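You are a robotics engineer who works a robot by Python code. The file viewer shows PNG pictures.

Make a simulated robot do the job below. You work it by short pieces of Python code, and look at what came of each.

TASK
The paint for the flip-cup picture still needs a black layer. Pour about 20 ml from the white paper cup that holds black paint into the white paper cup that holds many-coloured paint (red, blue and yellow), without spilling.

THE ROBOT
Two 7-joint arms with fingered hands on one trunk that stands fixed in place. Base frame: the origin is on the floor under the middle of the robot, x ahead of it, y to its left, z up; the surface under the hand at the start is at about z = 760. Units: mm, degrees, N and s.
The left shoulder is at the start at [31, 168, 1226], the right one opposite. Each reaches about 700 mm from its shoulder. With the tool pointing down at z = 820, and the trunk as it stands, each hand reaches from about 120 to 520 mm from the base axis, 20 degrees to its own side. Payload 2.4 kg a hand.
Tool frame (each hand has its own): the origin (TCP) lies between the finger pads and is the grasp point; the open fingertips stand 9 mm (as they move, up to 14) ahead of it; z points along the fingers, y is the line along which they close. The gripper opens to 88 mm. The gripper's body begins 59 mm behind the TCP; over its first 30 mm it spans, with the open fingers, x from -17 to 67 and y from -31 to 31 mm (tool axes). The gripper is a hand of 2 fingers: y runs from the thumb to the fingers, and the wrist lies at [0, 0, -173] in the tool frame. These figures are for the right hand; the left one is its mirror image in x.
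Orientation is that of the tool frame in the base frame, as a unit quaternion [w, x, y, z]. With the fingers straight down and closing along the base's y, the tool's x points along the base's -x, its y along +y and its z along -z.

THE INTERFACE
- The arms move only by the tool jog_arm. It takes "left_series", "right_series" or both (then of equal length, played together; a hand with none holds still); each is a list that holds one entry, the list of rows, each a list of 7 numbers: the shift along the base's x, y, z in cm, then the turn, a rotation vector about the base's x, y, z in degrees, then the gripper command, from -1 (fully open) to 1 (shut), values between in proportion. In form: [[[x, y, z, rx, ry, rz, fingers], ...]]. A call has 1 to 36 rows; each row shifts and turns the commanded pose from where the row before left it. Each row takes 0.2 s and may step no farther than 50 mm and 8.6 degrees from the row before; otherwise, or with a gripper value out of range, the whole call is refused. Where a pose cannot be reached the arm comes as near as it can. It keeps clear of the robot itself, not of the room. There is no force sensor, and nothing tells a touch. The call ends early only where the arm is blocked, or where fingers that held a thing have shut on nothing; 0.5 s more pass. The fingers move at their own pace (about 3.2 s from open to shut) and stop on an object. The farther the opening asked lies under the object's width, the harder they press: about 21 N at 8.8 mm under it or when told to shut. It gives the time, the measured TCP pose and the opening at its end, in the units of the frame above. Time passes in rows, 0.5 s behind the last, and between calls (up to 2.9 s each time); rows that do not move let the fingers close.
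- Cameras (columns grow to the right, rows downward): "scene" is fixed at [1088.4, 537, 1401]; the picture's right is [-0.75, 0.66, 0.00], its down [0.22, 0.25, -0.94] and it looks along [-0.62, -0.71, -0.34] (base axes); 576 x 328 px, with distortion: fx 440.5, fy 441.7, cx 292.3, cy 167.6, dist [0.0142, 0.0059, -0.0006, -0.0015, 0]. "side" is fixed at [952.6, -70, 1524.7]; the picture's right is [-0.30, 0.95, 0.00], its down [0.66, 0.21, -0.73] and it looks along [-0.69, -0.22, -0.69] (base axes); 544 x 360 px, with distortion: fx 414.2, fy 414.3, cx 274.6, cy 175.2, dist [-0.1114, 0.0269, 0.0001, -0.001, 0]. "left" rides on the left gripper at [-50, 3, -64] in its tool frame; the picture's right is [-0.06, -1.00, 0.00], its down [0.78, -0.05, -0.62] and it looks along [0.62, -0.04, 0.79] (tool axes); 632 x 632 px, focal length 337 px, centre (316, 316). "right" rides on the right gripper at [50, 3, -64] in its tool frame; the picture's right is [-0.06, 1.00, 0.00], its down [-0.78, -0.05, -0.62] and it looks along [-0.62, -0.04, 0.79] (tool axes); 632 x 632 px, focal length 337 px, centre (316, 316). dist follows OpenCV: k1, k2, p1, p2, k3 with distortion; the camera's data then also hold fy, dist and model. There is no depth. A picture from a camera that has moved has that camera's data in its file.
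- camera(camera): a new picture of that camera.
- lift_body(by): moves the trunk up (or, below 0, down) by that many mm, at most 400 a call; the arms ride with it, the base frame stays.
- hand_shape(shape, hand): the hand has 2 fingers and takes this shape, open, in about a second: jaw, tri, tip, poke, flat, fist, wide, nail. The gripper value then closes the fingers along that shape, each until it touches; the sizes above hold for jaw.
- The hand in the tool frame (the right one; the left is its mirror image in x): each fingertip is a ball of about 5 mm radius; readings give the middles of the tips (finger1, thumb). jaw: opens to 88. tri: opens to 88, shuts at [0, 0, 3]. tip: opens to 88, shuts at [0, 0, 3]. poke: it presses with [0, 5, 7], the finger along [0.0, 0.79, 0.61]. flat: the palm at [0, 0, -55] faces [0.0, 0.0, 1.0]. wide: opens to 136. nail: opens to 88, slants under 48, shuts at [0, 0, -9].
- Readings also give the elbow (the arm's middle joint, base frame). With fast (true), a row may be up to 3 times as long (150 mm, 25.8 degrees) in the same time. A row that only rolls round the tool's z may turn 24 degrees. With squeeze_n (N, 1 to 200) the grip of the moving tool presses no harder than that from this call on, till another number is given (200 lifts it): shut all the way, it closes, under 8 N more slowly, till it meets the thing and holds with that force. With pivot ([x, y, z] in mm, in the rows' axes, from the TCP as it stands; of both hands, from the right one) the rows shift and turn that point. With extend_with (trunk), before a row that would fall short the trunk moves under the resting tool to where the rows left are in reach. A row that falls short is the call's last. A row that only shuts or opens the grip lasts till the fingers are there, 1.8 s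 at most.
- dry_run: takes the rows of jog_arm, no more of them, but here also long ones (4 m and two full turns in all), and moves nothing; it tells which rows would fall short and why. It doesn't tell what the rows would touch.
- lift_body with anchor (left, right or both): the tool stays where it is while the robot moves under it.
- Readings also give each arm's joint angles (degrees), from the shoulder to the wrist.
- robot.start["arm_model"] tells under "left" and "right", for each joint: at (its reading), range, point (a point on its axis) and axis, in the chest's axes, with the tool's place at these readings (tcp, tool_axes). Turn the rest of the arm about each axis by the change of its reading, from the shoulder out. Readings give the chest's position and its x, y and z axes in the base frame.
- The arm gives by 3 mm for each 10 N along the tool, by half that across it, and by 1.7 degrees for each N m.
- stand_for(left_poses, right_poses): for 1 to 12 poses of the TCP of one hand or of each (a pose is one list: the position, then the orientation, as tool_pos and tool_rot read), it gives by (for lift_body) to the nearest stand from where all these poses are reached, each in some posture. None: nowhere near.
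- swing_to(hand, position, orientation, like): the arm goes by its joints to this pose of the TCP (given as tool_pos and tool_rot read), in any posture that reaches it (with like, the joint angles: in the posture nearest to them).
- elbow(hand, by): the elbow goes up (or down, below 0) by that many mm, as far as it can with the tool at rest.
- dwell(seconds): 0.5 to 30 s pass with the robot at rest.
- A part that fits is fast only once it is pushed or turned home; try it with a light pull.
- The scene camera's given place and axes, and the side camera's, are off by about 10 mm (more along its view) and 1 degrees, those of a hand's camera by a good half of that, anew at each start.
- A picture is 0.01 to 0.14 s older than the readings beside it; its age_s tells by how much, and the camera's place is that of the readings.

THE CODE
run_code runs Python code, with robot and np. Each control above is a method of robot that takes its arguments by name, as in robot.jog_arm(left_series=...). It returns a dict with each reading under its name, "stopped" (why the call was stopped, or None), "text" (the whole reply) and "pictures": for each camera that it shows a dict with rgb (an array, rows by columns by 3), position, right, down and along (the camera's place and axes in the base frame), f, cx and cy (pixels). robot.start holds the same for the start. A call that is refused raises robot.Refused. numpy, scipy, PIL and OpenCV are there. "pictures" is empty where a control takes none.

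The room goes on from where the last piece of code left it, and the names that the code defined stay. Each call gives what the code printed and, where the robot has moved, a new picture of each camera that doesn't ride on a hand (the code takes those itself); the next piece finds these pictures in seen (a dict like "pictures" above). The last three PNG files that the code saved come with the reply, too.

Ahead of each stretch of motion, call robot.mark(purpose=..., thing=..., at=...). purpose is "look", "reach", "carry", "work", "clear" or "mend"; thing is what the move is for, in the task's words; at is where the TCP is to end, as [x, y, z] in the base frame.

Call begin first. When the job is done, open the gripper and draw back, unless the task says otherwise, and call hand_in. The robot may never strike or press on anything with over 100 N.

Request:
begin()

```text
The code runs in /workdir/runs/start0.
clock: 0.0
left_tool_pos: [356.5, -33.0, 1167.3]
left_tool_rot: [-0.001, -0.001, 1.0, 0.001]
left_grip_width: 88.1
left_shape: jaw
left_fingertips: [[-0.1, 49.2, 4.0], [0.4, -49.9, 3.2]]
left_joint angles: [96.6, 11.7, -70.5, 93.6, -84.5, 110.0, -6.5]
left_elbow: [298.2, 196.9, 1254.3]
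right_tool_pos: [236.6, -269.3, 1157.8]
right_tool_rot: [-0.001, -0.001, 1.0, 0.0]
right_grip_width: 87.6
right_shape: jaw
right_fingertips: [[-0.1, 48.1, 3.6], [-0.5, -49.0, 3.2]]
right_joint angles: [57.4, 82.2, -23.7, 135.3, 110.2, -114.9, -35.2]
right_elbow: [80.0, -432.7, 1218.1]
trunk travel left (down, up): [-455.0, 395.0]
chest position: [15.4, -1.4, 1226.2]
chest axes: [[0.999, 0.0003, -0.0458], [-0.0002, 1.0, 0.0015], [0.0458, -0.0015, 0.999]]
at 0 s; pictures: scene, side
```

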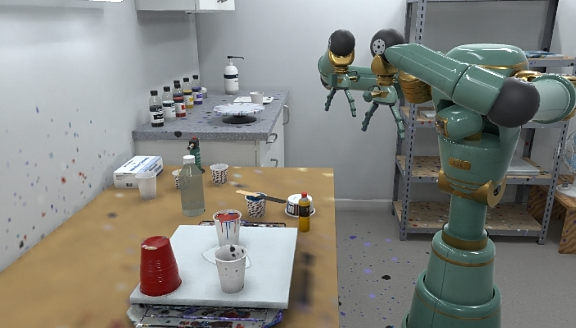

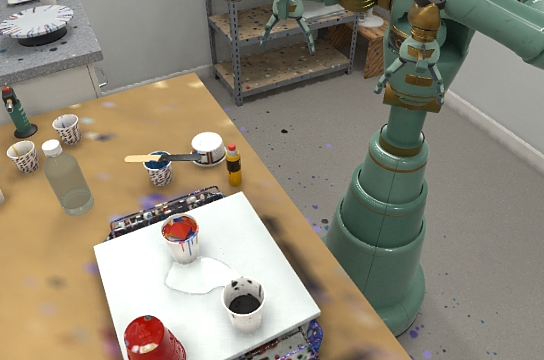

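```python
from PIL import Image
import cv2
print(robot.start.keys())
print(robot.start['arm_model'])
P={}
for c in ['scene','side','left','right']:
    r=robot.camera(camera=c)
    P[c]=r['pictures'][c]
    print(c,{k:v for k,v in P[c].items() if k!='rgb'})
def crop(rgb,box,s,name):
    im=Image.fromarray(rgb).crop(box)
    im=im.resize((im.width*s,im.height*s),Image.BICUBIC); im.save(name)
crop(P['scene']['rgb'],(120,180,330,328),6,'a.png')
crop(P['side']['rgb'],(110,190,320,360),6,'b.png')
Image.fromarray(np.hstack([P['left']['rgb'],P['right']['rgb']])).save('c.png')
```

```text
dict_keys(['stopped', 'text', 'clock', 'left_tool_pos', 'left_tool_rot', 'left_grip_width', 'left_shape', 'left_fingertips', 'left_joint angles', 'left_elbow', 'right_tool_pos', 'right_tool_rot', 'right_grip_width', 'right_shape', 'right_fingertips', 'right_joint angles', 'right_elbow', 'trunk travel left (down, up)', 'chest position', 'chest axes', 'pictures', 'arm_model'])
{'left': {'at': [96.59, 11.71, -70.48, 93.56, -84.48, 109.97, -6.47], 'range': [[-66.0, 170.0], [-23.0, 147.0], [-147.0, 147.0], [2.0, 144.0], [-164.0, 164.0], [-115.0, 115.0], [-172.0, 172.0]], 'point': [[16.4, 105.5, 0.1], [16.4, 169.6, 0.0], [95.3, 186.1, 9.4], [283.5, 199.2, 40.9], [317.6, 128.6, 72.4], [332.8, -29.8, 131.5], [335.5, -29.9, 76.5]], 'axis': [[-0.0001, -1.0, 0.0015], [-0.1177, 0.0015, 0.993], [-0.9724, -0.203, -0.115], [0.1783, -0.3285, -0.9275], [-0.0899, 0.9332, -0.3478], [0.9925, 0.1131, 0.047], [-0.0475, 0.0018, 0.9989]], 'slides': [False, False, False, False, False, False, False], 'tcp': [341.1, -30.1, -41.4], 'tool_axes': [[-0.9989, -0.0004, -0.0475], [-0.0003, 1.0, -0.0018], [0.0475, -0.0018, -0.9989]]}, 'right': {'at': [57.37, 82.19, -23.73, 135.32, 110.16, -114.92, -35.17], 'range': [[-66.0, 170.0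], [-23.0, 147.0], [-147.0, 147.0], [2.0, 144.0], [-164.0, 164.0], [-115.0, 115.0], [-172.0, 172.0]], 'point': [[16.4, -101.9, 0.4], [16.4, -166.0, 0.5], [25.7, -246.4, -5.3], [70.1, -432.4, -3.5], [128.5, -391.1, 41.5], [213.4, -264.9, 116.7], [216.0, -265.1, 61.8]], 'axis': [[-0.0001, -1.0, 0.0015], [-0.5368, -0.0012, -0.8437], [0.1145, -0.9908, -0.0714], [-0.5492, -0.1231, 0.8266], [0.5006, 0.7435, 0.4433], [0.8174, -0.5746, 0.0406], [0.0474, -0.0031, -0.9989]], 'slides': [False, False, False, False, False, False, False], 'tcp': [221.6, -265.4, -56.2], 'tool_axes': [[-0.9989, -0.0018, -0.0474], [-0.0016, 1.0, -0.0031], [0.0474, -0.0031, -0.9989]]}}
scene {'position': array([1088.4,  537. , 1401. ]), 'right': array([-0.754 ,  0.6569,  0.    ]), 'down': array([ 0.2215,  0.2542, -0.9414]), 'along': array([-0.6184, -0.7098, -0.3372]), 'f': 440.5, 'cx': 292.3, 'cy': 167.6, 'fy': 441.7, 'dist': array([ 0.0142,  0.0059, -0.0006, -0.0015,  0.    ]), 'model': 'radial', 'age_s': 0.1}
side {'position': array([ 952.6,  -70. , 1524.7]), 'right': array([-0.2997,  0.954 ,  0.    ]), 'down': array([ 0.6566,  0.2063, -0.7255]), 'along': array([-0.6921, -0.2174, -0.6883]), 'f': 414.2, 'cx': 274.6, 'cy': 175.2, 'fy': 414.3, 'dist': array([-1.114e-01,  2.690e-02,  1.000e-04, -1.000e-03,  0.000e+00]), 'model': 'radial', 'age_s': 0.066}
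left {'position': array([ 406.1,  -31.5, 1233. ]), 'right': array([ 0.0635, -0.9979, -0.0016]), 'down': array([-0.7838, -0.0508,  0.619 ]), 'along': array([-0.6178, -0.0381, -0.7853]), 'f': 336.8, 'cx': 316.0, 'cy': 316.0, 'age_s': 0.027}
right {'position': array([ 186.1, -264.8, 1223.2]), 'right': array([6.090e-02, 9.981e-01, 5.000e-04]), 'down': array([ 0.7858, -0.0483,  0.6166]), 'along': array([ 0.6155, -0.0372, -0.7873]), 'f': 336.8, 'cx': 316.0, 'cy': 316.0, 'age_s': 0.029}
at 0 s; pictures: a.png, b.png, c.png
```

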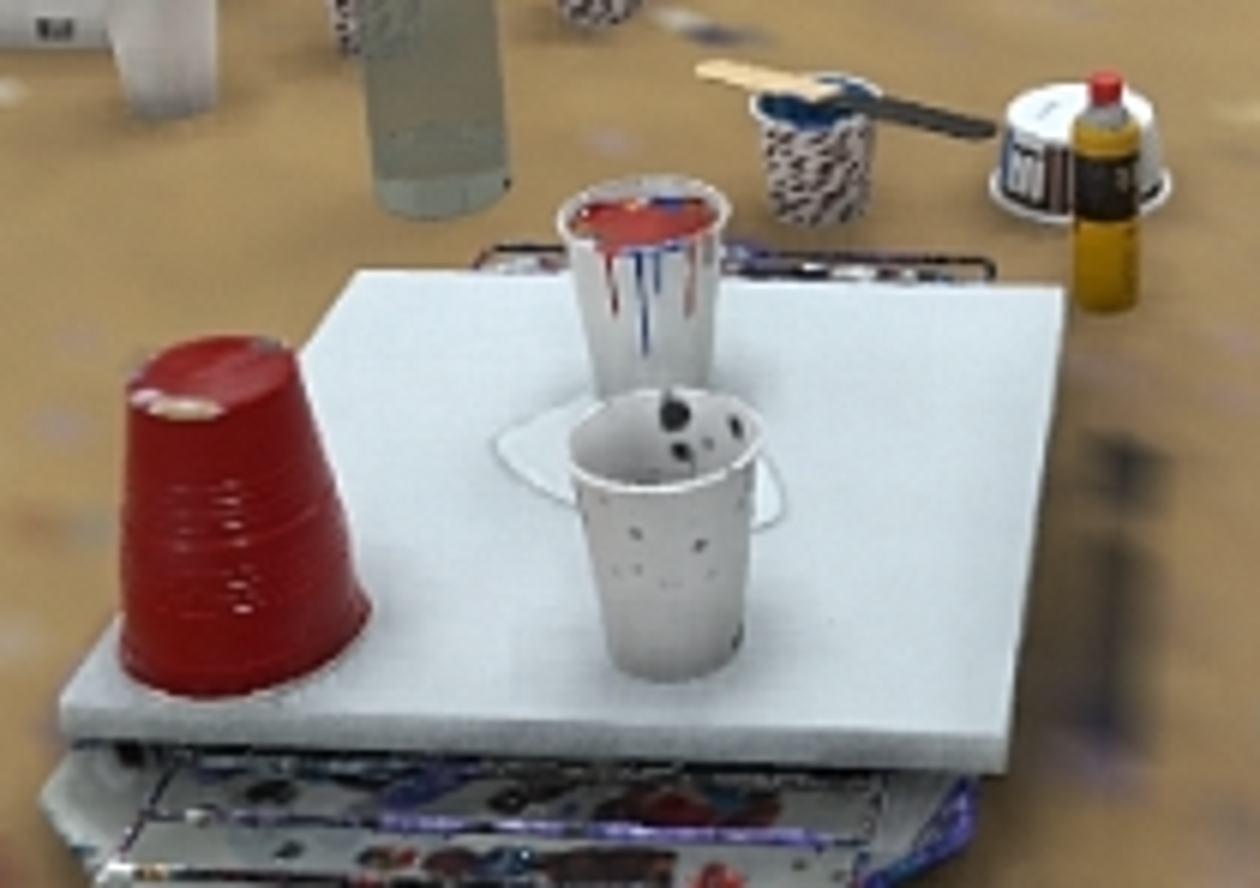

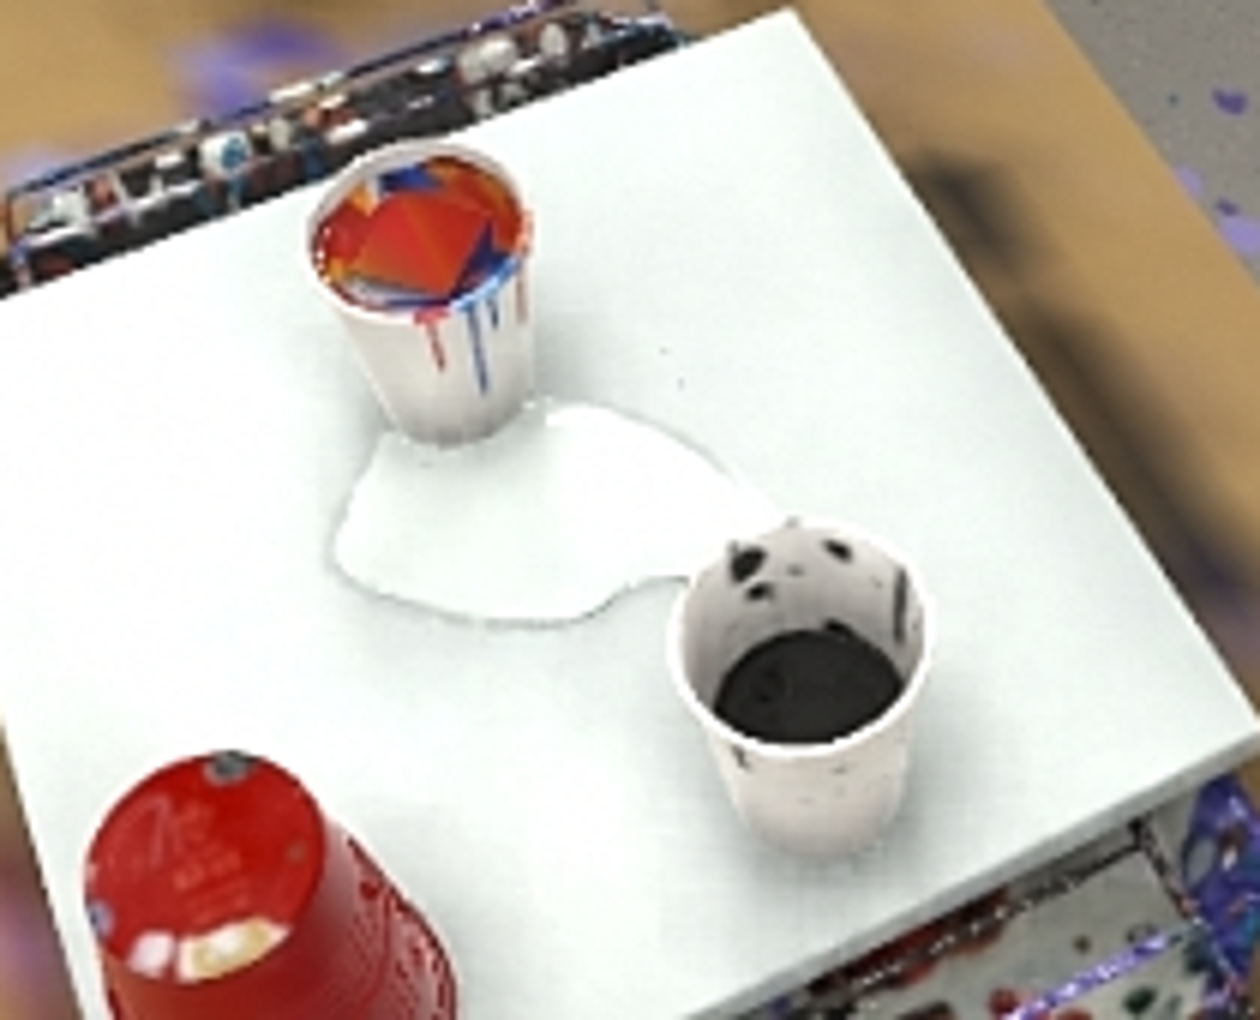

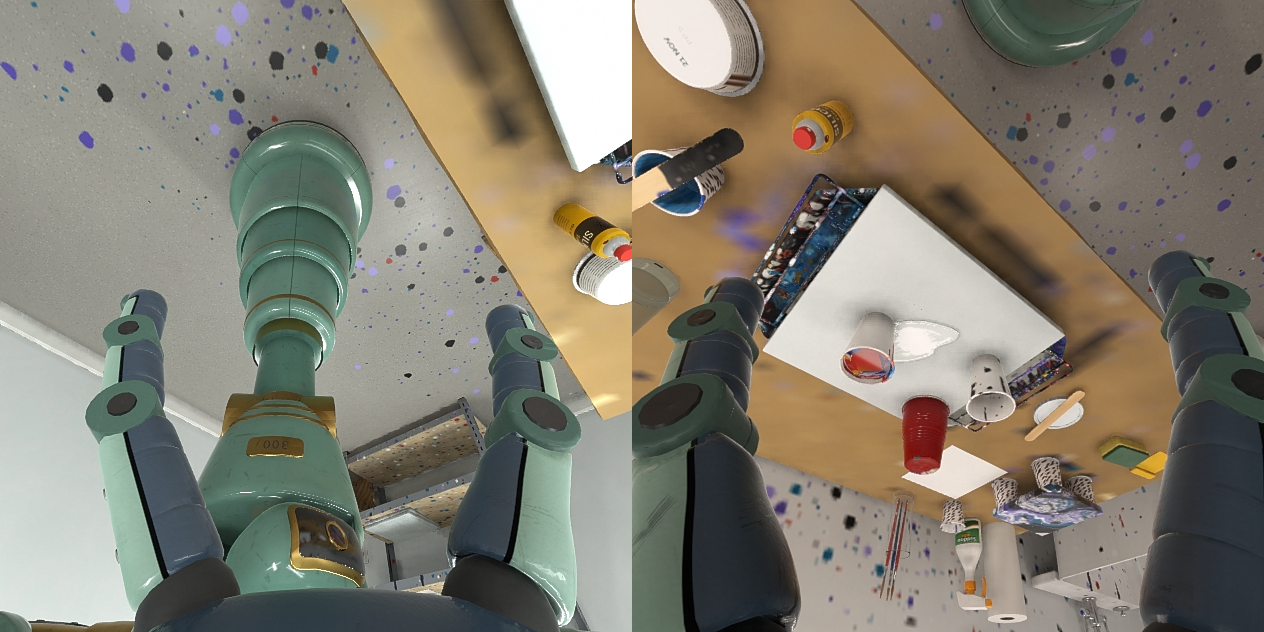

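```python
def proj(p,X):
    X=np.atleast_2d(np.array(X,float))-p['position']
    x=X@p['right']/(X@p['along']); y=X@p['down']/(X@p['along'])
    if 'dist' in p:
        k1,k2,p1,p2,k3=p['dist']; r2=x*x+y*y; k=1+k1*r2+k2*r2**2+k3*r2**3
        x,y=x*k+2*p1*x*y+p2*(r2+2*x*x), y*k+p1*(r2+2*y*y)+2*p2*x*y
    return np.stack([p['f']*x+p['cx'],p.get('fy',p['f'])*y+p['cy']],-1)
def ray(p,uv):
    K=np.array([[p['f'],0,p['cx']],[0,p.get('fy',p['f']),p['cy']],[0,0,1.]])
    x,y=cv2.undistortPoints(np.array([[uv]],float),K,np.array(p.get('dist',np.zeros(5))))[0,0]
    d=p['along']+x*p['right']+y*p['down']; return d/np.linalg.norm(d)
def tri(obs):
    A=np.zeros((3,3));b=np.zeros(3)
    for p,uv in obs:
        d=ray(p,uv);M=np.eye(3)-np.outer(d,d);A+=M;b+=M@p['position']
    X=np.linalg.solve(A,b)
    return X,[np.round(proj(p,X)[0]-uv,1) for p,uv in obs]
def onz(p,uv,z):
    d=ray(p,uv);return p['position']+d*(z-p['position'][2])/d[2]
def avg(c,n=8):
    ps=[robot.camera(camera=c)['pictures'][c] for i in range(n)]
    p=dict(ps[-1]);p['rgb']=np.mean([q['rgb'] for q in ps],0).round().astype(np.uint8);return p
P0={c:avg(c) for c in ['scene','side','left','right']}
crop(P0['right']['rgb'],(190,290,410,490),6,'a.png')
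crop(P0['right']['rgb'],(100,80,460,400),4,'b.png')
print(robot.camera(camera='side')['text'])
```

```text
taken
at 0 s; pictures: a.png, b.png
```

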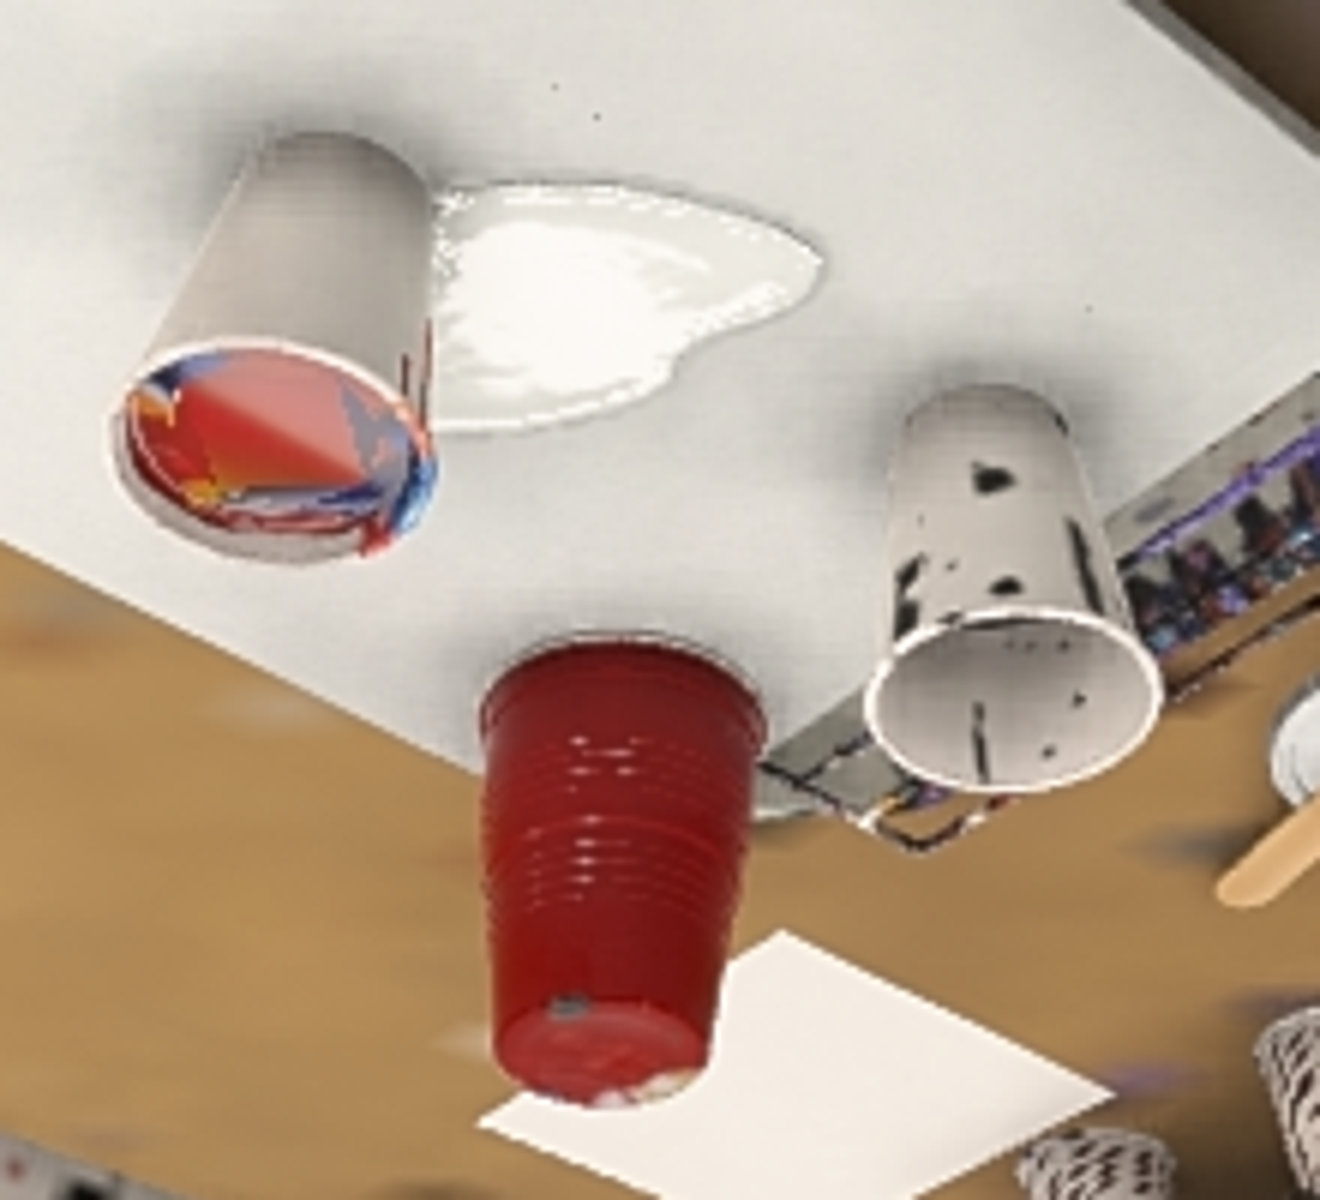

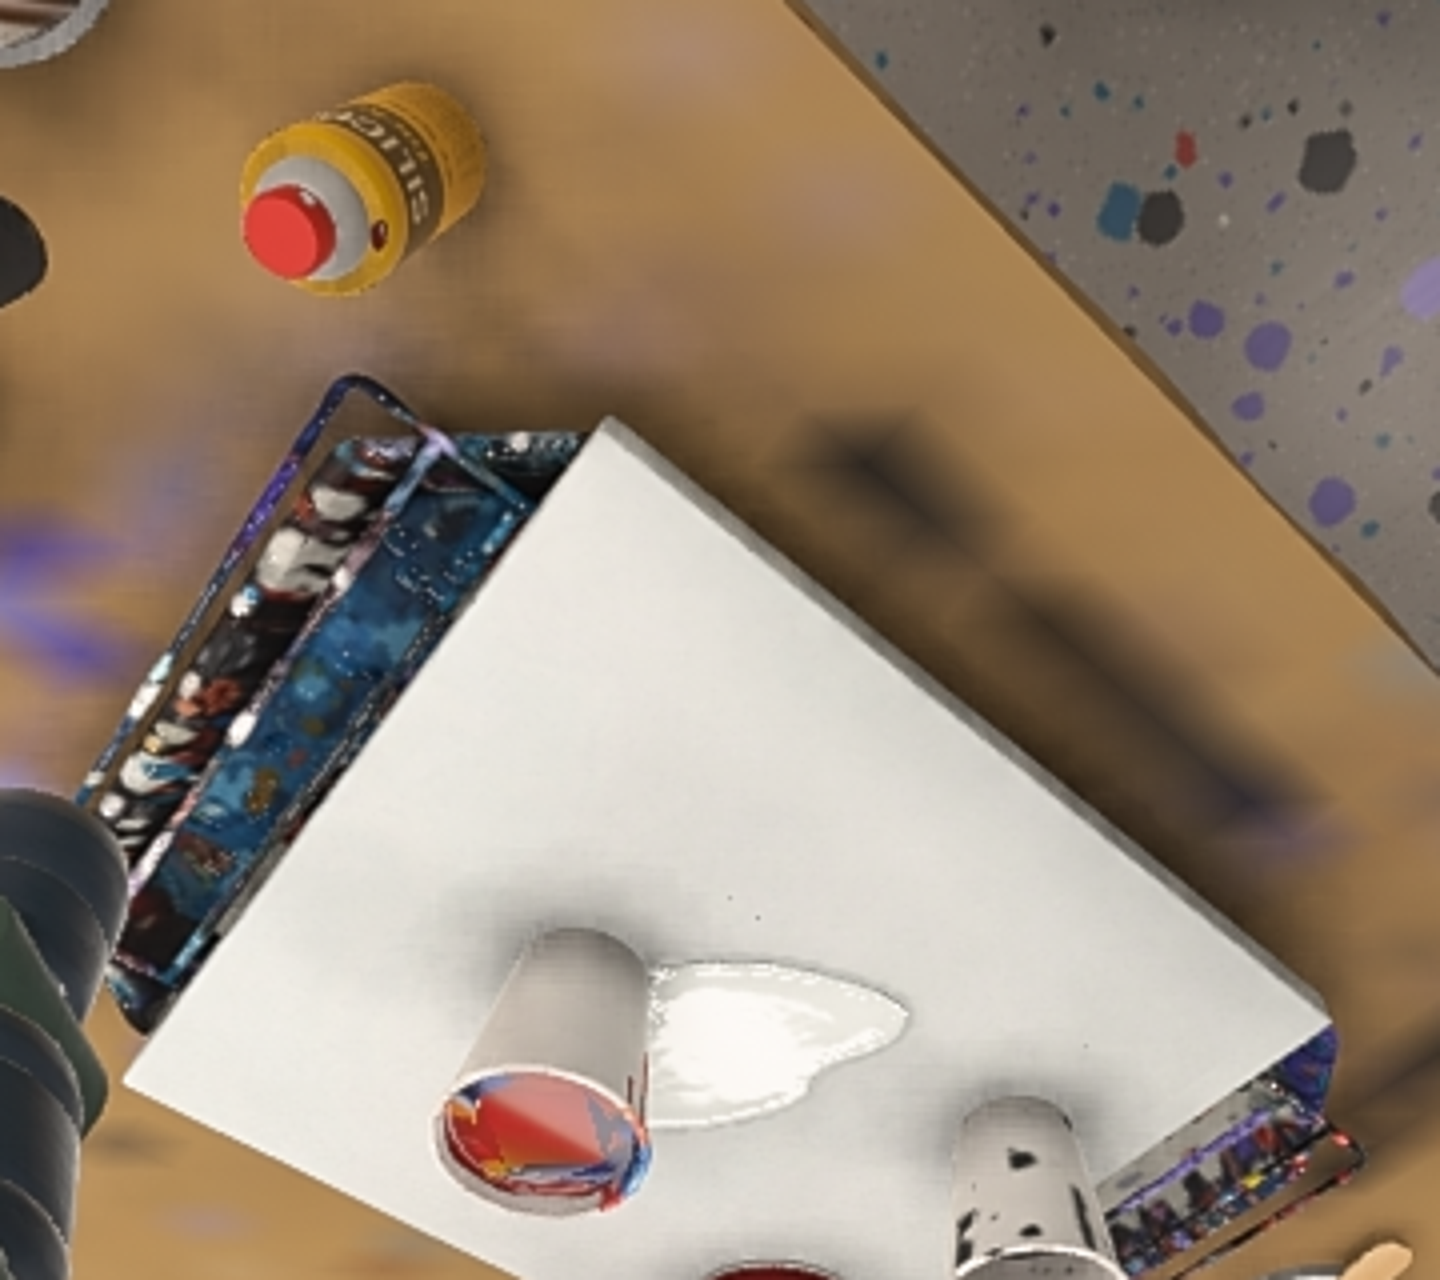

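```python
S,D,R,L=P0['scene'],P0['side'],P0['right'],P0['left']
s=lambda x,y:np.array([120+x/6,180+y/6]); d=lambda x,y:np.array([110+x/6,190+y/6]); r6=lambda x,y:np.array([190+x/6,290+y/6]); r4=lambda x,y:np.array([100+x/4,80+y/4])
print('A',tri([(S,s(1064,289)),(D,d(793,8)),(R,r4(601,427))]))
print('B',tri([(S,s(357,271)),(D,(94,246)),(R,r4(123,1081))]))
print('C',tri([(S,s(1008,738)),(D,(320.5,312)),(R,r4(1331,1021))]))
print('black rim',tri([(S,s(667,439)),(D,d(802,637)),(R,r6(1014,701))]))
print('col rim',tri([(S,s(644,214)),(D,d(420,229)),(R,r6(273,450))]))
print('red top',tri([(S,s(212,376)),(D,d(207,868)),(R,r6(602,1053))]))
print('sil cap',tri([(S,s(1105,77)),(D,(232,146.5)),(R,r4(285,235))]))
crop(S['rgb'],(300,15,450,150),8,'a.png')
crop(D['rgb'],(240,0,470,130),6,'b.png')
crop(L['rgb'],(500,130,632,330),6,'c.png')
```

```text
A (array([ 305.22422186, -351.3505177 ,  794.19169627]), [array([-2.7, -3. ]), array([2., 3.]), array([ 1.2, -6.3])])
B (array([ 561.46504403, -601.64657368,  798.44647548]), [array([-3. , -4.3]), array([2.4, 2.5]), array([ 2.5, -5.5])])
C (array([561.64201426, -93.50570715, 798.2252641 ]), [array([-3.4, -3.9]), array([3.9, 3. ]), array([-0.2, -4.3])])
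black rim (array([ 620.65750934, -222.9846194 ,  890.26993179]), [array([-3.5, -4.3]), array([3.7, 2.6]), array([ 0.4, -5.3])])
col rim (array([ 518.15689363, -396.00006505,  888.60787158]), [array([-3. , -3.8]), array([2.7, 2.4]), array([ 1.5, -5.6])])
red top (array([ 744.0895386 , -341.35993589,  914.35194816]), [array([-3.2, -4.9]), array([3. , 2.2]), array([ 1.3, -5.7])])
sil cap (array([ 234.99745222, -400.33776602,  871.42587408]), [array([-3. , -2.3]), array([1.9, 2.1]), array([ 1.8, -8.3])])
at 0 s; pictures: a.png, b.png, c.png
```

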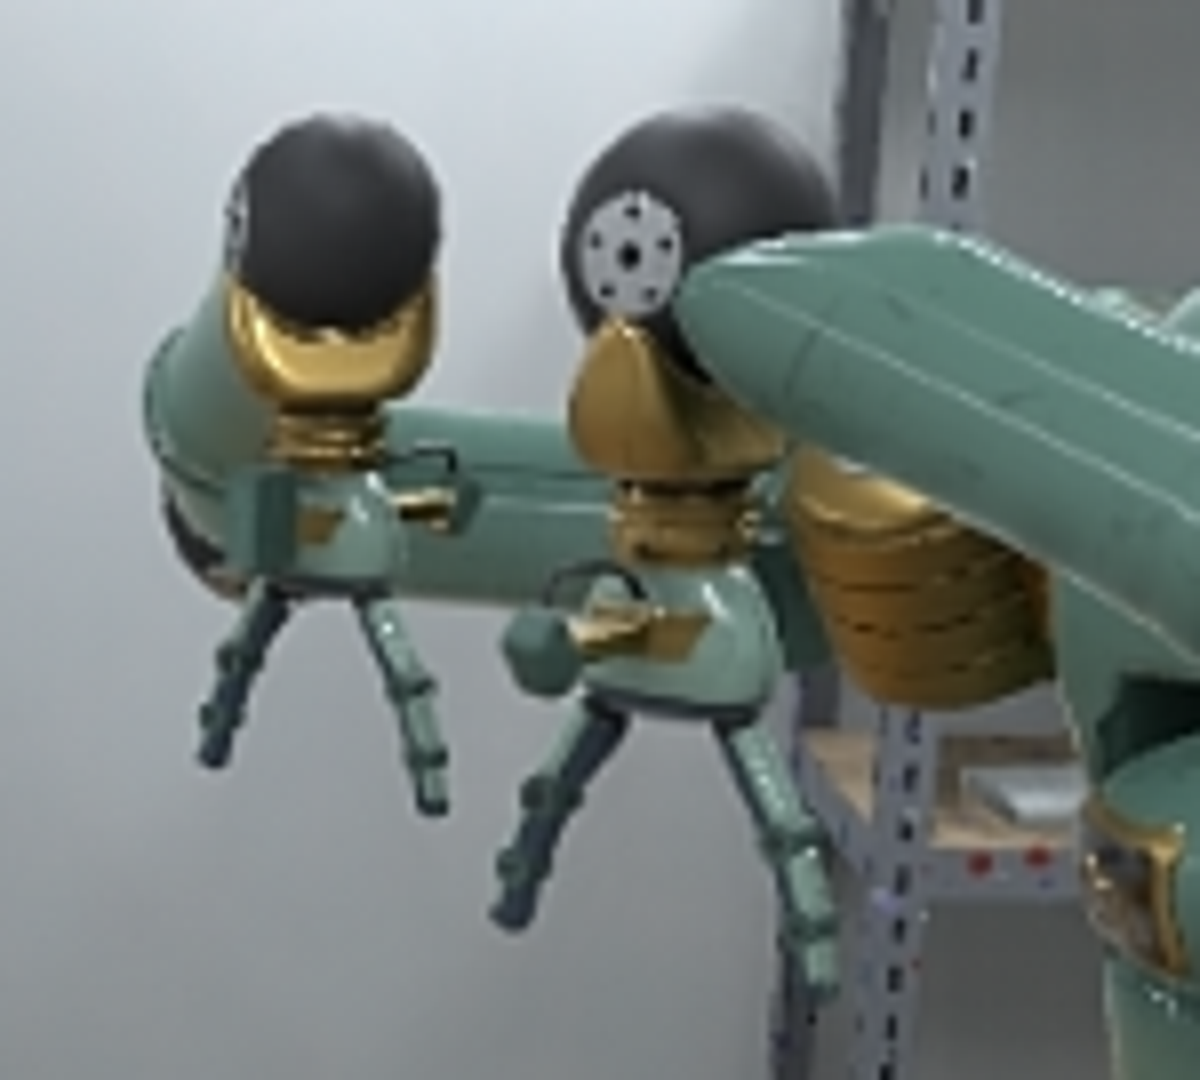

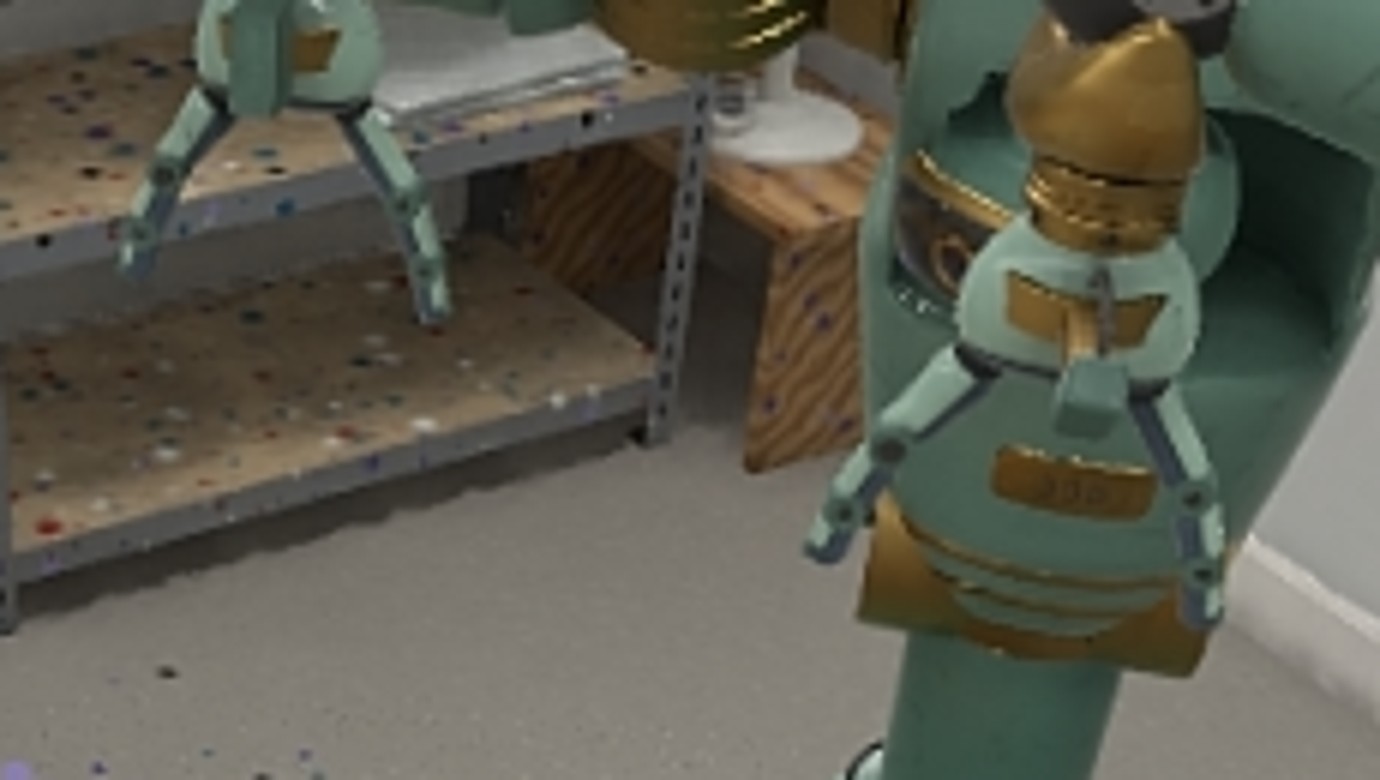

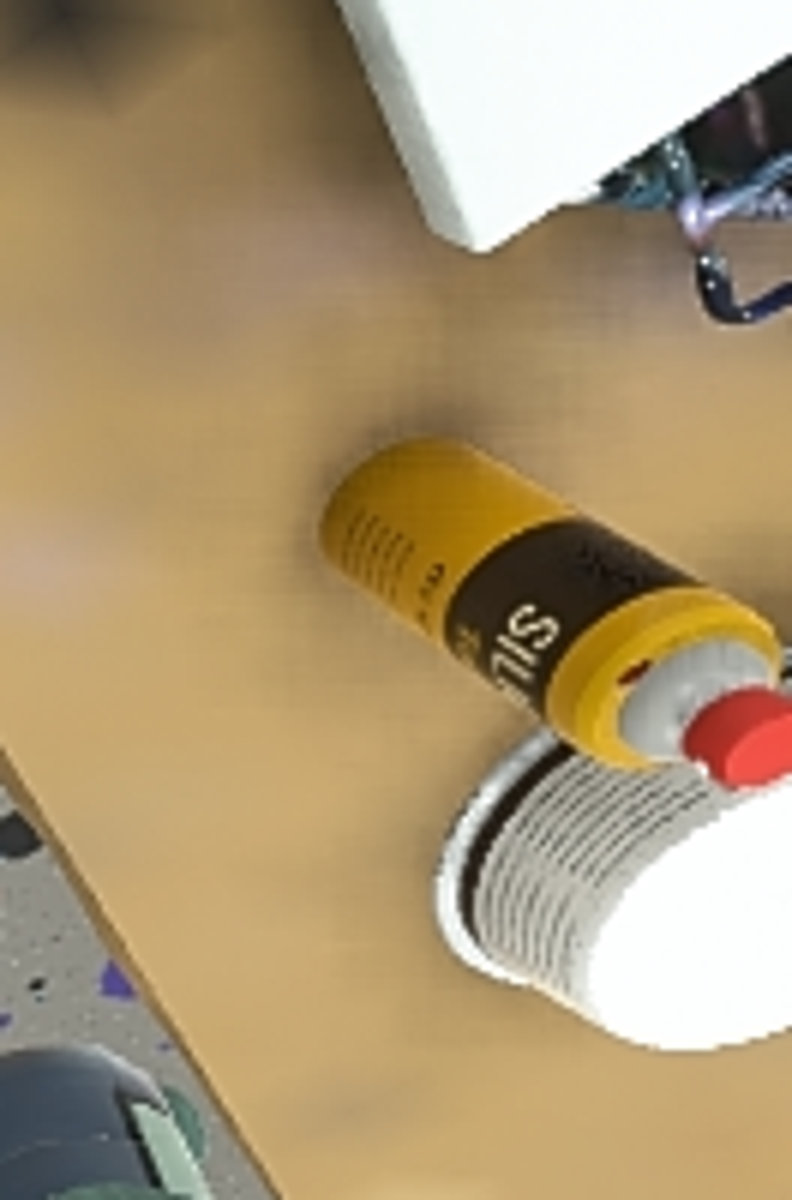

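```python
from scipy.spatial.transform import Rotation as Rot
from scipy.optimize import least_squares
def q2R(q): return Rot.from_quat([q[1],q[2],q[3],q[0]]).as_matrix()
def R2q(M): q=Rot.from_matrix(M).as_quat(); return [q[3],q[0],q[1],q[2]]
st=robot.start
def tips(st,h): return [np.array(st[h+'_tool_pos'])+q2R(st[h+'_tool_rot'])@np.array(t) for t in st[h+'_fingertips']]
lt,rt=tips(st,'left'),tips(st,'right')
def adj(p,v,Rt=None):
    q=dict(p); w=np.radians(v[3:]); t=v[:3]
    if Rt is not None: w=Rt@w; t=Rt@t
    M=Rot.from_rotvec(w).as_matrix()
    q['position']=p['position']+t
    for k in ['right','down','along']: q[k]=M@p[k]
    return q
s8=lambda x,y:np.array([300+x/8,15+y/8]); d6=lambda x,y:np.array([240+x/6,y/6]); l6=lambda x,y:np.array([500+x/6,130+y/6])
views={'S':('scene',S,None),'D':('side',D,None),'R':('right',R,q2R(st['right_tool_rot'])),'L':('left',L,q2R(st['left_tool_rot']))}
known=[(rt[1],'S',s8(213,755)),(rt[0],'S',s8(433,799)),(lt[1],'S',s8(512,914)),(lt[0],'S',s8(823,978)),
 (rt[1],'D',d6(135,263)),(rt[0],'D',d6(434,310)),(lt[1],'D',d6(824,545)),(lt[0],'D',d6(1203,610)),
 (np.array(st['right_tool_pos'])+[0,0,173],'S',s8(335,218)),(np.array(st['left_tool_pos'])+[0,0,173],'S',s8(700,240))]
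feats={'A':[('S',s(1064,289)),('D',d(793,8)),('R',r4(601,427)),('L',l6(480,252))],
'B':[('S',s(357,271)),('D',np.array([94,246.])),('R',r4(123,1081))],
'C':[('S',s(1008,738)),('D',np.array([321,312.])),('R',r4(1331,1021))],
'blk':[('S',s(667,439)),('D',d(802,637)),('R',r6(1014,701))],
'col':[('S',s(644,214)),('D',d(420,229)),('R',r6(273,450))],
'red':[('S',s(212,376)),('D',d(207,868)),('R',r6(602,1053))],
'sil':[('S',s(1105,77)),('D',np.array([232,146.5])),('R',r4(285,235)),('L',l6(775,750))],
'dot1':[('D',d(664,351)),('R',r6(555,87))],'dot2':[('D',d(681,383)),('R',r6(597,117))]}
cams=['scene','side','right','left']
def BA(verbose=True):
    names=list(feats)
    X0=np.concatenate([np.zeros(24)]+[tri([(views[v][1],uv) for v,uv in feats[n]])[0] for n in names])
    def res(x):
        V={k:adj(p,x[6*cams.index(c):6*cams.index(c)+6],Rt) for k,(c,p,Rt) in views.items()}
        o=[]
        for i,c in enumerate(cams):
            f=1 if i<2 else .55
            o+=list(x[6*i:6*i+3]/(7*f))+list(x[6*i+3:6*i+6]/(0.65*f))
        for X,v,uv in known: o+=list((proj(V[v],X)[0]-uv)/0.7)
        Xs={n:x[24+3*i:27+3*i] for i,n in enumerate(names)}
        for n in names:
            for v,uv in feats[n]: o+=list((proj(V[v],Xs[n])[0]-uv)/0.6)
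        for n in ['B','C','dot1','dot2']: o.append((Xs[n][2]-Xs['A'][2])/1.0)
        return np.array(o)
    so=least_squares(res,X0); x=so.x
    cov=np.linalg.inv(so.jac.T@so.jac); sd=np.sqrt(np.diag(cov))
    if verbose:
        print('cost',so.cost,len(so.fun)); print(x[:24].reshape(4,6).round(2))
        for i,n in enumerate(names): print(n,x[24+3*i:27+3*i].round(1),sd[24+3*i:27+3*i].round(1))
    return {c:x[6*i:6*i+6] for i,c in enumerate(cams)},{n:x[24+3*i:27+3*i] for i,n in enumerate(names)}
cal,Xs=BA()
```

```text
cost 15.099196102168436 102
[[ -3.06 -11.85  -0.81  -0.68   0.05   0.33]
 [ -0.9    1.26  -2.98  -0.14  -0.18   0.05]
 [ -5.71  -3.97   4.65   0.02   0.3   -0.03]
 [  0.21   0.29   1.35  -0.04  -0.13   0.14]]
A [ 311.6 -354.8  804.9] [2.4 2.1 2.7]
B [ 565.1 -604.2  805.2] [2.3 3.7 2.9]
C [ 563.9 -101.1  804.4] [2.2 1.7 2.7]
blk [ 622.9 -228.9  894.5] [2.  2.  2.5]
col [ 521.6 -399.9  893.9] [2.  2.4 2.4]
red [ 745.8 -345.7  918.1] [2.  2.6 2.7]
sil [ 243.6 -402.6  881.2] [2.6 2.4 2.5]
dot1 [ 485.8 -337.6  805.5] [2.2 2.3 2.8]
dot2 [ 496.1 -327.7  805.3] [2.2 2.2 2.8]
at 0 s; pictures: none, as the robot has not moved
```

```python
from PIL import ImageDraw
V={k:adj(p,cal[c],Rt) for k,(c,p,Rt) in views.items()}
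def circ(c,r,M=np.eye(3),n=72):
    a=np.linspace(0,2*np.pi,n+1); return np.array(c)+(np.stack([np.cos(a),np.sin(a),0*a],1)*r)@M.T
def over(p,box,sc,curves,name=None,gamma=1):
    rgb=p['rgb'] if gamma==1 else (255*(p['rgb']/255.)**gamma).astype(np.uint8)
    im=Image.fromarray(rgb).crop(box); im=im.resize((im.width*sc,im.height*sc),Image.BICUBIC); dr=ImageDraw.Draw(im)
    for c,col in curves:
        uv=(proj(p,c)-np.array(box[:2]))*sc
        for u,v in uv: dr.ellipse([u-1,v-1,u+1,v+1],fill=col)
    if name: im.save(name)
    return im
def cat(ims,name):
    W=sum(i.width for i in ims);H=max(i.height for i in ims);o=Image.new('RGB',(W,H));x=0
    for i in ims:o.paste(i,(x,0));x+=i.width
    o.save(name)
def boxat(p,X,w,h=None):
    h=h or w;u,v=proj(p,X)[0].round().astype(int);return (u-w//2,v-h//2,u+w//2,v+h//2)
b=Xs['blk'];c=Xs['col']
cb=[(circ(b,37),'lime'),(circ(b-[0,0,89.5],26),'red'),(circ(b-[0,0,45],30),'cyan')]
cc=[(circ(c,37),'lime'),(circ(c-[0,0,89],26),'red'),(circ(c-[0,0,10],33.5),'cyan')]
cat([over(V[k],boxat(V[k],b-[0,0,40],56,80),10,cb) for k in 'SDR'],'a.png')
cat([over(V[k],boxat(V[k],c-[0,0,35],64,80),9,cc) for k in 'SDR'],'b.png')
```

```text
at 0 s; pictures: a.png, b.png
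```

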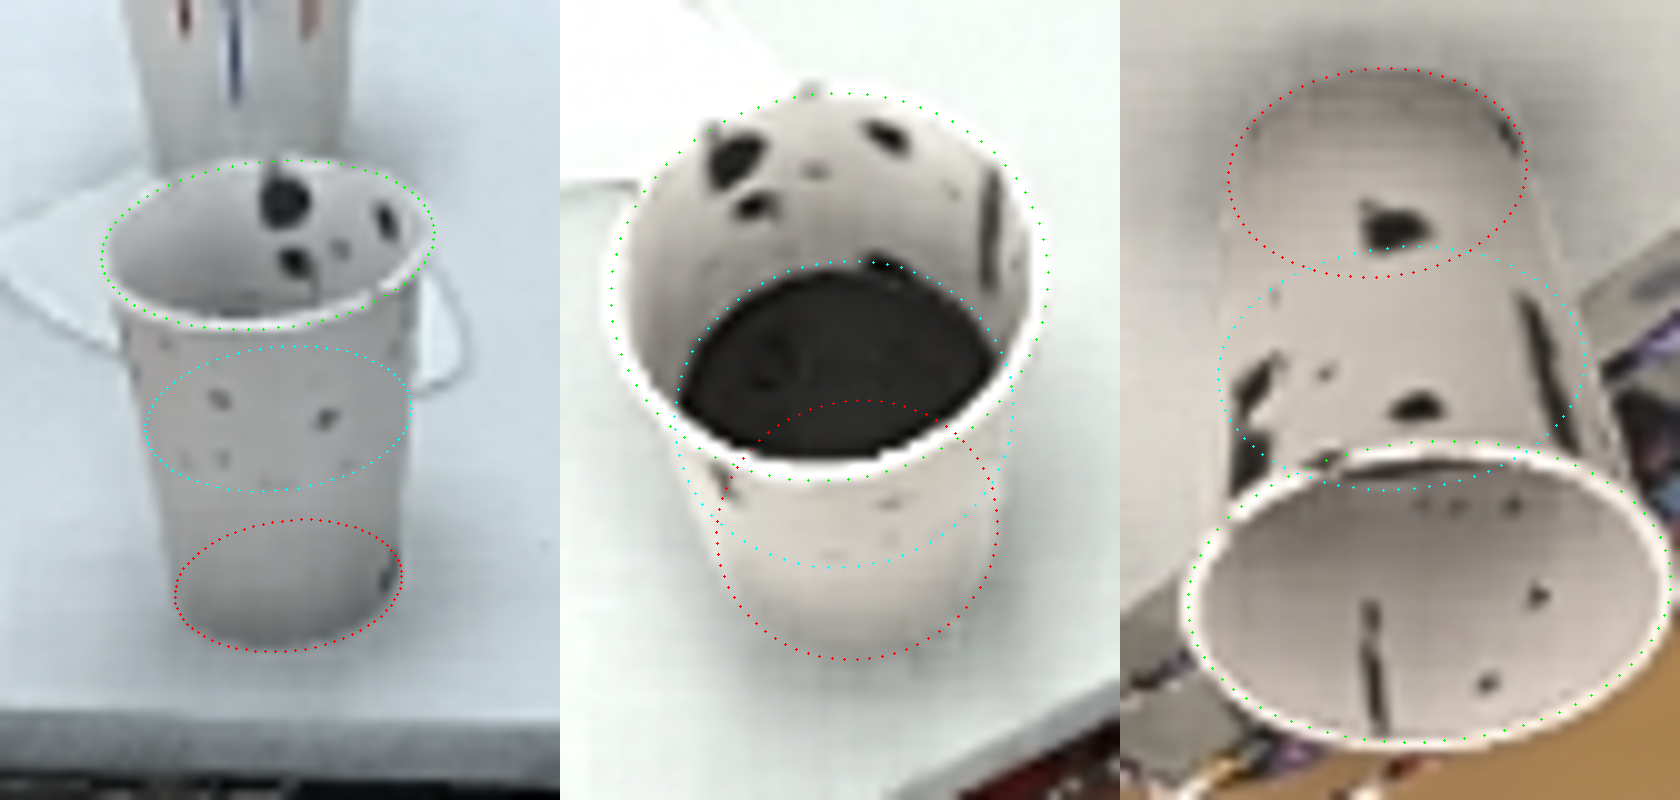

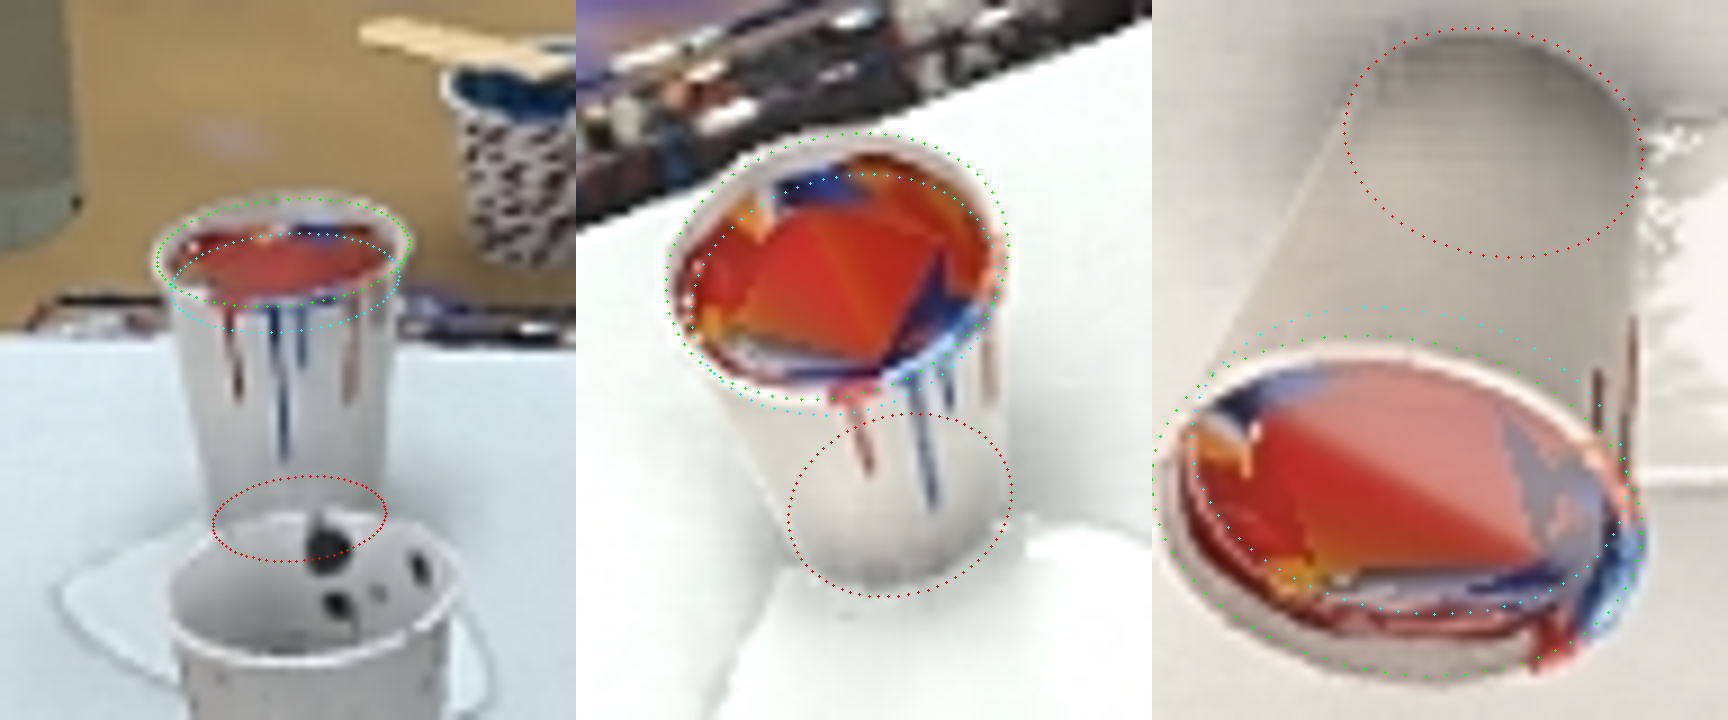

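```python
def Rz(a): return Rot.from_euler('z',a,degrees=True).as_matrix()
def Ry(a): return Rot.from_euler('y',a,degrees=True).as_matrix()
def Rx(a): return Rot.from_euler('x',a,degrees=True).as_matrix()
R0=np.array([[0,0,1],[0,-1,0],[1,0,0.]]).T  # x up, y right, z ahead
def toolR(yaw,pitch,tilt=0): return Rz(yaw)@Rx(tilt)@Ry(pitch)@R0
print(toolR(0,20).round(2)); print(toolR(0,20,60).round(2))
am=st['arm_model']['right']
def fk(q):
    M=np.eye(3);t=np.zeros(3);pts=[]
    for i in range(7):
        a=np.array(am['axis'][i]);p=np.array(am['point'][i]);pts.append(M@p+t)
        Q=Rot.from_rotvec(a/np.linalg.norm(a)*np.radians(q[i]-am['at'][i])).as_matrix()
        t=t+M@(p-Q@p);M=M@Q
    return M@np.array(am['tcp'])+t,M@np.array(am['tool_axes']).T,pts
CA=np.array(st['chest axes']).T;CP=np.array(st['chest position'])
p,M,_=fk(st['right_joint angles']);print(CA@p+CP,(CA@M).round(3))
g=[623,-229,864];po=[522,-345,942]
poses=[g+R2q(toolR(0,20)),po+R2q(toolR(0,20,0)),po+R2q(toolR(0,20,65))]
print(robot.stand_for(right_poses=[list(map(float,x)) for x in poses])['text'])
lo,hi=np.array(am['range']).T
def ik(pos,M,dz,q0,w=0.002):
    def f(q):
        p,N,_=fk(q);return np.r_[CA@p+CP+[0,0,dz]-pos,np.degrees(Rot.from_matrix(CA@N@M.T).as_rotvec())*3,w*(q-q0)]
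    so=least_squares(f,np.clip(q0,lo+.01,hi-.01),bounds=(lo,hi));return so.x,np.linalg.norm(so.fun[:6])
rng=np.random.default_rng(0)
for i in range(14):
    q,e=ik(np.array(g),toolR(0,20),-150,rng.uniform(lo,hi))
    print(q.round(0),round(e,1),(CA@fk(q)[2][3]+CP+[0,0,-150]).round(0))
```

```text
[[ 0.34  0.    0.94]
 [ 0.   -1.    0.  ]
 [ 0.94  0.   -0.34]]
[[ 0.34  0.    0.94]
 [-0.81 -0.5   0.3 ]
 [ 0.47 -0.87 -0.17]]
[ 234.30014012 -266.61040187 1159.74717497] [[-1.    -0.002  0.002]
 [-0.002  1.    -0.001]
 [-0.002 -0.001 -1.   ]]
by: -200.0
[ 100.   29. -147.   69.  164.   31.   61.] 5.8 [ 277. -285. 1084.]
[  40.   16.   -9.   69. -164.   35.  -87.] 3.4 [ 213. -236.  885.]
[100. -11. 147.  69. -10. -41. -48.] 0.0 [ 301. -131. 1090.]
[-66. 147.  32.  74.  53. -12. 172.] 71.6 [ 259. -303. 1140.]
[  40.   16.   -9.   69. -164.   35.  -87.] 3.4 [ 213. -236.  885.]
[  40.   16.   -9.   69. -164.   35.  -87.] 3.4 [ 213. -236.  885.]
[  40.   16.   -9.   69. -164.   35.  -87.] 3.4 [ 213. -236.  885.]
[  40.   16.   -9.   69. -164.   35.  -87.] 3.4 [ 213. -236.  885.]
[  78.   41.  -99.   69.   -1.  -28. -172.] 0.0 [ 247. -323. 1016.]
[ 100.   29. -147.   69.  164.   31.   61.] 5.8 [ 277. -285. 1084.]
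[  40.   16.   -9.   69. -164.   35.  -87.] 3.4 [ 213. -236.  885.]
[ 54.  36. -53.  69.   8. -30. 144.] 0.0 [ 223. -308.  943.]
[  40.   16.   -9.   69. -164.   35.  -87.] 3.4 [ 213. -236.  885.]
[101. -10. 147.  69. 164.  40. 136.] 7.6 [ 301. -136. 1093.]
at 0 s; pictures: scene, side
```

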